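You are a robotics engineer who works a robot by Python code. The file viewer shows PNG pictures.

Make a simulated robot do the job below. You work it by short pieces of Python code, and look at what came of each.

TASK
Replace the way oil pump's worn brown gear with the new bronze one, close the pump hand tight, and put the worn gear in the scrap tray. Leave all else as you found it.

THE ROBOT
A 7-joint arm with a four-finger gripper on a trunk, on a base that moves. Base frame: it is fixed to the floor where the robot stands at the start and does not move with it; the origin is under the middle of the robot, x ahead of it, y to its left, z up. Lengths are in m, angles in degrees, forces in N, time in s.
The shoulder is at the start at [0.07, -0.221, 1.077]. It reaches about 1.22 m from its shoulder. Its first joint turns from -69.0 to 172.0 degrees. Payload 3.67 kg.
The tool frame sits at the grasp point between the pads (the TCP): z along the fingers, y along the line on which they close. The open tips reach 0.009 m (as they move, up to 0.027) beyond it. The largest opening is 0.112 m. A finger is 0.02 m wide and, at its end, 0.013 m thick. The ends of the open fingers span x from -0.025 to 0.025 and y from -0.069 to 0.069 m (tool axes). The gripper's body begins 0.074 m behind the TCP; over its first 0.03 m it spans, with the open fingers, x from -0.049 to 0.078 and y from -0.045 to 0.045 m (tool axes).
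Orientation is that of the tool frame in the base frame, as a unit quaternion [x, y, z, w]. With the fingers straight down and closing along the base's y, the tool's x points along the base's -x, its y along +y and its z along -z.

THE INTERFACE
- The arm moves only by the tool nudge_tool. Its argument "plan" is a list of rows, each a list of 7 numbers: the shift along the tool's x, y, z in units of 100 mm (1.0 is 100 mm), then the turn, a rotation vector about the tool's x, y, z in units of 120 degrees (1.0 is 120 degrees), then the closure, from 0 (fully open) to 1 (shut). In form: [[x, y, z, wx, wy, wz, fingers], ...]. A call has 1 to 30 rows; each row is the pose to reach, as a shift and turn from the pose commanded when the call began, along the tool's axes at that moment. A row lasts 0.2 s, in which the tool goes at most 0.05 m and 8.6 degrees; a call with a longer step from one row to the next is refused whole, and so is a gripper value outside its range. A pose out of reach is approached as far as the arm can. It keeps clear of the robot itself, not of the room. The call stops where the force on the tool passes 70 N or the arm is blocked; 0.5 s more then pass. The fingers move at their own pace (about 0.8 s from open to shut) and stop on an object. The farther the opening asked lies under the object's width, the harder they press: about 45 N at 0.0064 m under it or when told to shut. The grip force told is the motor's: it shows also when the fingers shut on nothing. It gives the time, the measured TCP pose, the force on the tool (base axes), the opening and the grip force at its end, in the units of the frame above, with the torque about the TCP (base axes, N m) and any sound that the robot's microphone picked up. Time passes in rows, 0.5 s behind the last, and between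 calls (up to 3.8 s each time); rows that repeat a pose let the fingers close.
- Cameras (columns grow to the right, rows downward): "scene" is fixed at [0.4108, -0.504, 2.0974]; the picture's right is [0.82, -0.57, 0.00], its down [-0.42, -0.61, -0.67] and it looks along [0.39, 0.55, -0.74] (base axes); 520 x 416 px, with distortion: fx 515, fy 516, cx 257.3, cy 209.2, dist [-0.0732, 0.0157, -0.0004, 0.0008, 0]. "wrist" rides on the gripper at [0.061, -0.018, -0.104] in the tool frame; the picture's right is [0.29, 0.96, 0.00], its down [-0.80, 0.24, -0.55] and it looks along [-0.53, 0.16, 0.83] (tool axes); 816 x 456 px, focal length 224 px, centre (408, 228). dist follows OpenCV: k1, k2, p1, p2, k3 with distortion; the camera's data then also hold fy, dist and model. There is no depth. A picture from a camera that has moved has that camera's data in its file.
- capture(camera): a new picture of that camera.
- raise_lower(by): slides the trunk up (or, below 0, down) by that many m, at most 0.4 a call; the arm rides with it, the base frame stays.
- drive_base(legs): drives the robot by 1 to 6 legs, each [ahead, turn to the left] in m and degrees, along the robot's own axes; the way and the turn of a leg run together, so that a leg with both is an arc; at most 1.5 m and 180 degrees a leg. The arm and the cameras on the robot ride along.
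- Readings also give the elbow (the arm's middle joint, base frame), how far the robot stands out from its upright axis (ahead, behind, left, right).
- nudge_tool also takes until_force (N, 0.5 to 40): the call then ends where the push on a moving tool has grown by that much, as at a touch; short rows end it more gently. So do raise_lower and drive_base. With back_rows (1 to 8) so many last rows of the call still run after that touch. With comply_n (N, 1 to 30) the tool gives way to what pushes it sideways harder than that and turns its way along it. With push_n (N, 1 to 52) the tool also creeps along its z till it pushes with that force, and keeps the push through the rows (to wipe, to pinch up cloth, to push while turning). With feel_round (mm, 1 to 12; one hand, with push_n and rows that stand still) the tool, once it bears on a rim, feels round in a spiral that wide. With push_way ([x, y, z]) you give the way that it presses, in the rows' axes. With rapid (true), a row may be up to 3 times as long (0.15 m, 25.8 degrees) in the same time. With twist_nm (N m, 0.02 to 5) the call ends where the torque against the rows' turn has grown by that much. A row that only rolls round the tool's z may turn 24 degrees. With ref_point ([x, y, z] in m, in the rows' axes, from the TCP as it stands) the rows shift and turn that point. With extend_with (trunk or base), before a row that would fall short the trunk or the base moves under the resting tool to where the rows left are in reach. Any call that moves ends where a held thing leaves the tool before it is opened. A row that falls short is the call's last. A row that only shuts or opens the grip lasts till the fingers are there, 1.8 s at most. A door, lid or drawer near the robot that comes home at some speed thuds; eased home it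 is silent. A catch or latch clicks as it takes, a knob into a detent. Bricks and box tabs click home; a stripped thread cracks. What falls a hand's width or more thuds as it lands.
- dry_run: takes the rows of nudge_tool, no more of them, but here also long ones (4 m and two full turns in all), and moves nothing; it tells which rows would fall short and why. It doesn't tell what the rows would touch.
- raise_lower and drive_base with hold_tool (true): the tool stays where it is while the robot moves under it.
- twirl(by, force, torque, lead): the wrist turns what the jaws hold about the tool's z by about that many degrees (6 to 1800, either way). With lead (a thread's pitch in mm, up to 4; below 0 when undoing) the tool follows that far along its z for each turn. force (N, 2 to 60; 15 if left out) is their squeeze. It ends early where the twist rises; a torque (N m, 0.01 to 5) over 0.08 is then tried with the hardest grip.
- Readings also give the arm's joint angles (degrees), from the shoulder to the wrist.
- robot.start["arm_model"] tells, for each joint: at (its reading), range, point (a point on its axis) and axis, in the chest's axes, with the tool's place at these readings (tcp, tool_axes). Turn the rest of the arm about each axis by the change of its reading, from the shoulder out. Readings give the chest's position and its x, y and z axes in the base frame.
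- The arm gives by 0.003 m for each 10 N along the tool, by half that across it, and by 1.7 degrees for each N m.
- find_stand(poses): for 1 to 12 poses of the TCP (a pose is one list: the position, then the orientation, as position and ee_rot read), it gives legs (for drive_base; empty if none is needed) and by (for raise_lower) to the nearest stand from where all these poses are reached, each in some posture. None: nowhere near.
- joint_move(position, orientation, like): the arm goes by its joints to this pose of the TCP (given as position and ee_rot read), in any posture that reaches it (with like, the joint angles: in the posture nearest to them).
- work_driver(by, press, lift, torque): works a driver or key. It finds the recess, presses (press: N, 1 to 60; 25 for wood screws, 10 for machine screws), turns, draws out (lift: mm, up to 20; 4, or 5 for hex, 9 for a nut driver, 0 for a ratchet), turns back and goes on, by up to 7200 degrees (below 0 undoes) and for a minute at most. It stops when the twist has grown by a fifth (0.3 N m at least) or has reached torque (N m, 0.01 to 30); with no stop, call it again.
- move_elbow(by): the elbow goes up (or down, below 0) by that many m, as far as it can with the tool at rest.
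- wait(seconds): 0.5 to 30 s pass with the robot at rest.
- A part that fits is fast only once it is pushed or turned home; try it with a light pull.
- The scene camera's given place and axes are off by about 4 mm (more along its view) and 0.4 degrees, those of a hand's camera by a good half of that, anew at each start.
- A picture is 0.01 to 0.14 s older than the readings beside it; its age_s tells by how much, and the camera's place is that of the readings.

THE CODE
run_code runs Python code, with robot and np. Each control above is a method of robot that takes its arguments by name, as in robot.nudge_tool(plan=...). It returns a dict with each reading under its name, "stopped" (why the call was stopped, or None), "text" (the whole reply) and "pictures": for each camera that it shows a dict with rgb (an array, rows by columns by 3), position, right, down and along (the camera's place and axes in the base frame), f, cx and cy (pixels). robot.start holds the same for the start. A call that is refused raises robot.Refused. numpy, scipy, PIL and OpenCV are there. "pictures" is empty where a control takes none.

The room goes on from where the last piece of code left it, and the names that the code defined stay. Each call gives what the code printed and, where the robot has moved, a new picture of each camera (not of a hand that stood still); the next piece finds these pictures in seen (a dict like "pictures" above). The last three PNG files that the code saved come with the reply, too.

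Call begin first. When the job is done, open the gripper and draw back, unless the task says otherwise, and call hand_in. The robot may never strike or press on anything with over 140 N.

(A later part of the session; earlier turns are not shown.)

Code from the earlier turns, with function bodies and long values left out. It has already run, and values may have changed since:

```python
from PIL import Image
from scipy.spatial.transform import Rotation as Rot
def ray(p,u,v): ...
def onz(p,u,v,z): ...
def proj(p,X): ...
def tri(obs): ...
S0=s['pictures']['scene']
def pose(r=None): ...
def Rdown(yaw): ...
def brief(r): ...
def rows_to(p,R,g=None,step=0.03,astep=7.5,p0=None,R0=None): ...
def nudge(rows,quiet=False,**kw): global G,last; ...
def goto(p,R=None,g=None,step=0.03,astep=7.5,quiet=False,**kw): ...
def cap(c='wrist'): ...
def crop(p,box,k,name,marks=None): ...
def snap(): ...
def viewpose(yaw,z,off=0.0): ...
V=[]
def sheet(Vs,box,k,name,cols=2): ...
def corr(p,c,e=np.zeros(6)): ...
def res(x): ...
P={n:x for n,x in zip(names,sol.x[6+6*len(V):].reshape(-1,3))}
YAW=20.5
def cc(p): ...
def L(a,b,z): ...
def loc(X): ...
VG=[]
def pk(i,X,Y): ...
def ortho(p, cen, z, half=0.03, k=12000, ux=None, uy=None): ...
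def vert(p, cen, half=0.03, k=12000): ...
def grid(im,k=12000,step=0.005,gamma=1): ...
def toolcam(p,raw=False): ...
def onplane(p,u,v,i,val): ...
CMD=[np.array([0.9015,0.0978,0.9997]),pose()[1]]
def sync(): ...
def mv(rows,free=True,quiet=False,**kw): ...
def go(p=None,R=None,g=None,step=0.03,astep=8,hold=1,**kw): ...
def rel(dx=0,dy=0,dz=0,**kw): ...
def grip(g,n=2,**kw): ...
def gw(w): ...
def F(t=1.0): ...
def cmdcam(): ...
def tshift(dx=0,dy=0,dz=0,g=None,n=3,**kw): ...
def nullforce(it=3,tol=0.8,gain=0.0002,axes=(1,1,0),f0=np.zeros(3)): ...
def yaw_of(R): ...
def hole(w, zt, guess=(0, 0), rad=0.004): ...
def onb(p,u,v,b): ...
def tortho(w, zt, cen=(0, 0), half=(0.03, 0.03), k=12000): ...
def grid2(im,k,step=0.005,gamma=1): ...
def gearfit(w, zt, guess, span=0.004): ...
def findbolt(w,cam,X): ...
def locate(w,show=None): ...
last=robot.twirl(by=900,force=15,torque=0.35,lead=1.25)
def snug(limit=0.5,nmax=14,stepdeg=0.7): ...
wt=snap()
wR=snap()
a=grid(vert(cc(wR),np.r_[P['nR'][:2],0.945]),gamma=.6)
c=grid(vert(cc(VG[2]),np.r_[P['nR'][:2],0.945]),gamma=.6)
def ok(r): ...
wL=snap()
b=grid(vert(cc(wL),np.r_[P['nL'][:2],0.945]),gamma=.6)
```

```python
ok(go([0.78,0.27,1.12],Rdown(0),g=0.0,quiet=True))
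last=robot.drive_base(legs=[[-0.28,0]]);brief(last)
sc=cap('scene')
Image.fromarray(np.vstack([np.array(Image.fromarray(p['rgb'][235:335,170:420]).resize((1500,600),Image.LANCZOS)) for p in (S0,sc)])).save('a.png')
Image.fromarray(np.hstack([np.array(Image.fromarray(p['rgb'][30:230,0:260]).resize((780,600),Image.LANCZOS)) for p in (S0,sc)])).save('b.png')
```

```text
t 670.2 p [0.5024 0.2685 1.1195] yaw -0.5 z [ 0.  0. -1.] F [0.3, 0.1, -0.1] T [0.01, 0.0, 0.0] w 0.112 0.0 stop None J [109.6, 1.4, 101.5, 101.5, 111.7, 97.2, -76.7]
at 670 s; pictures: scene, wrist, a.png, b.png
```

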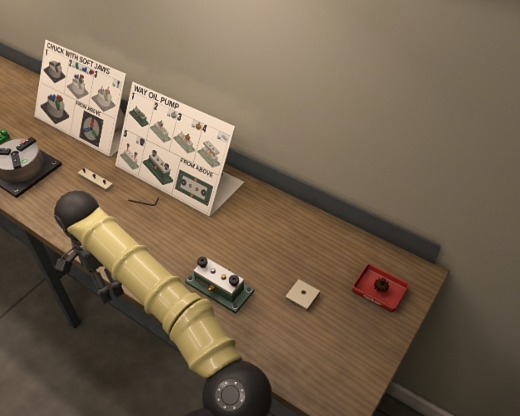

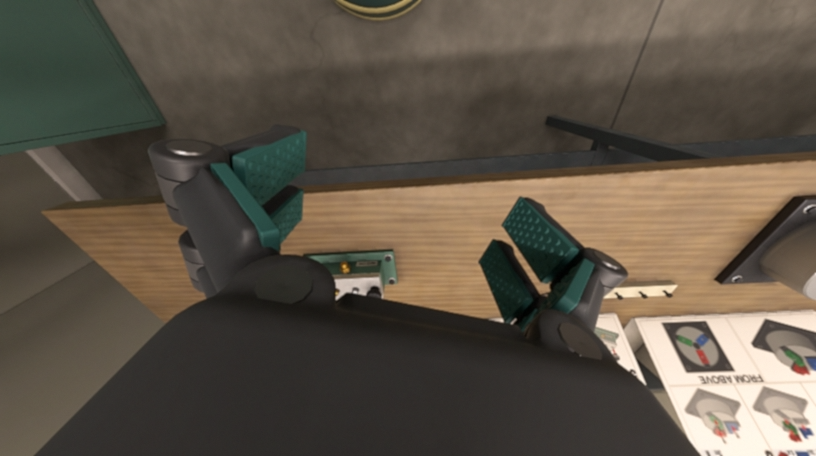

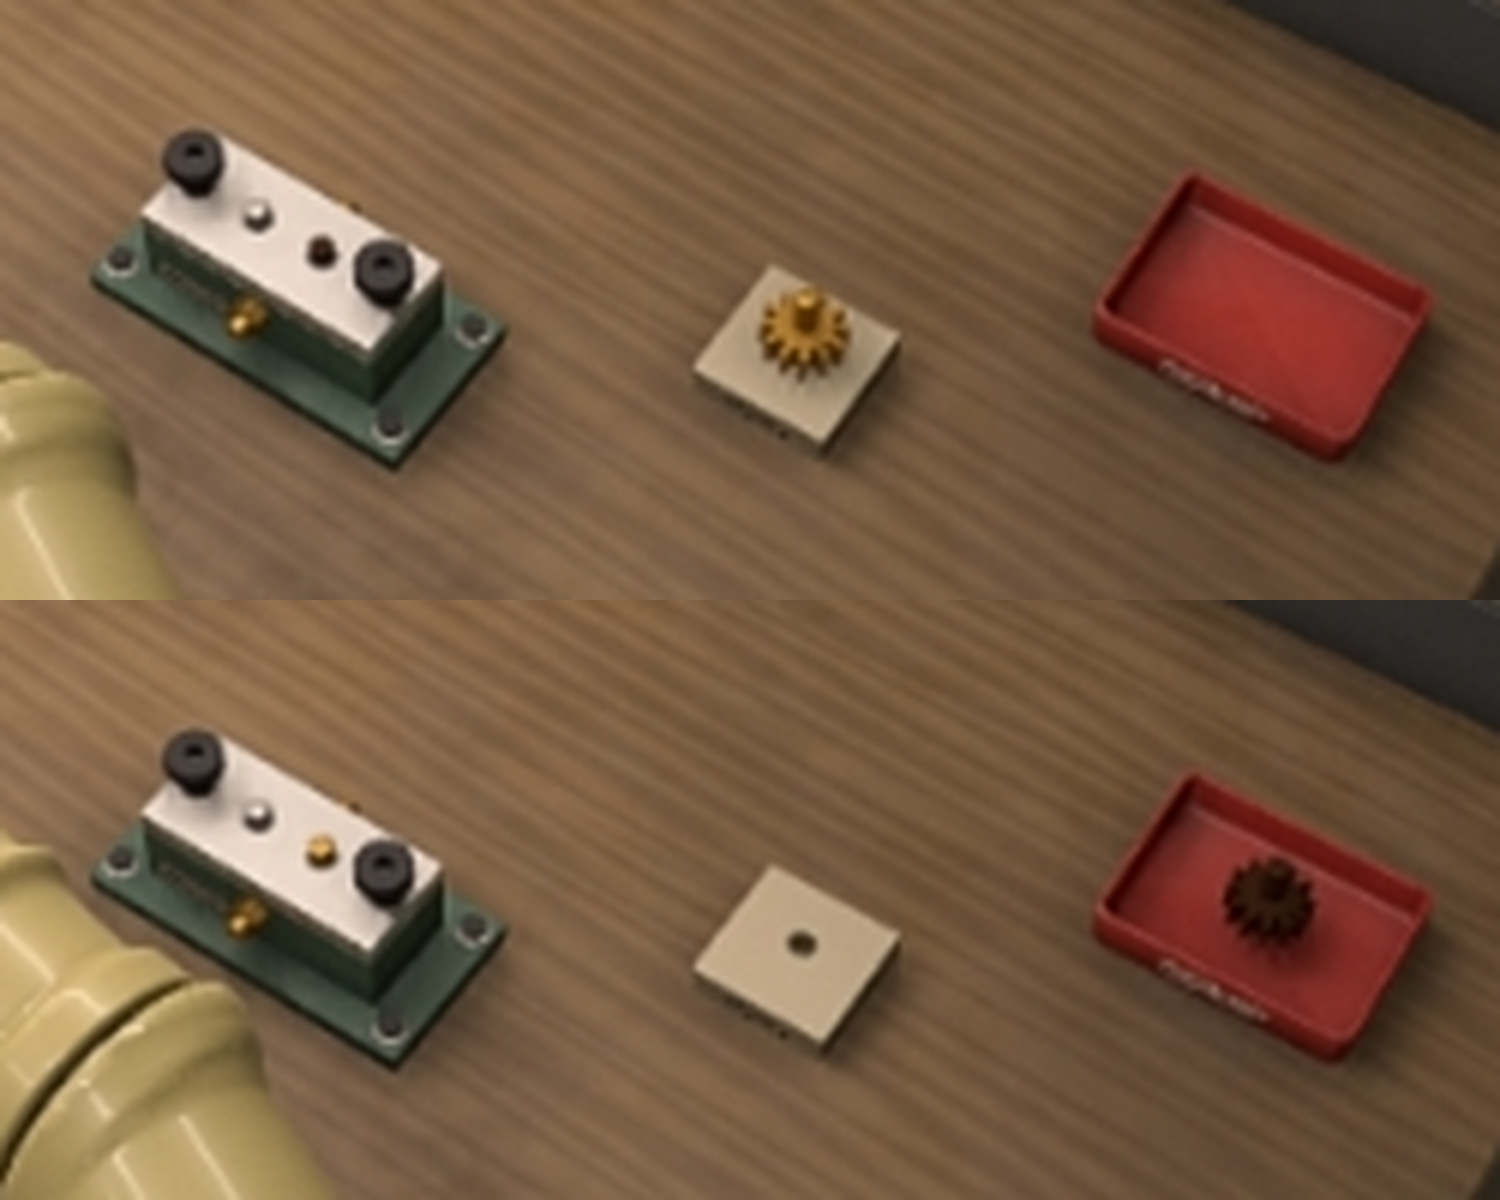

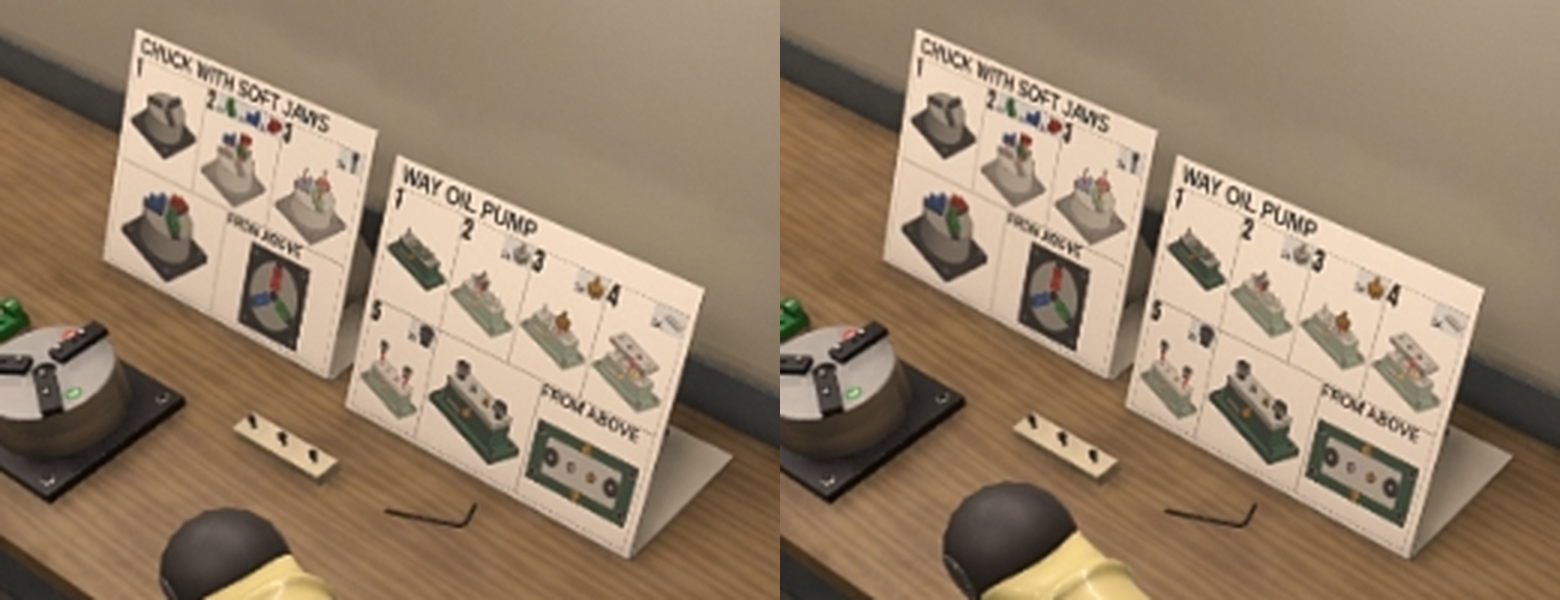

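Request:
hand_in()

```text
Handed in.
```

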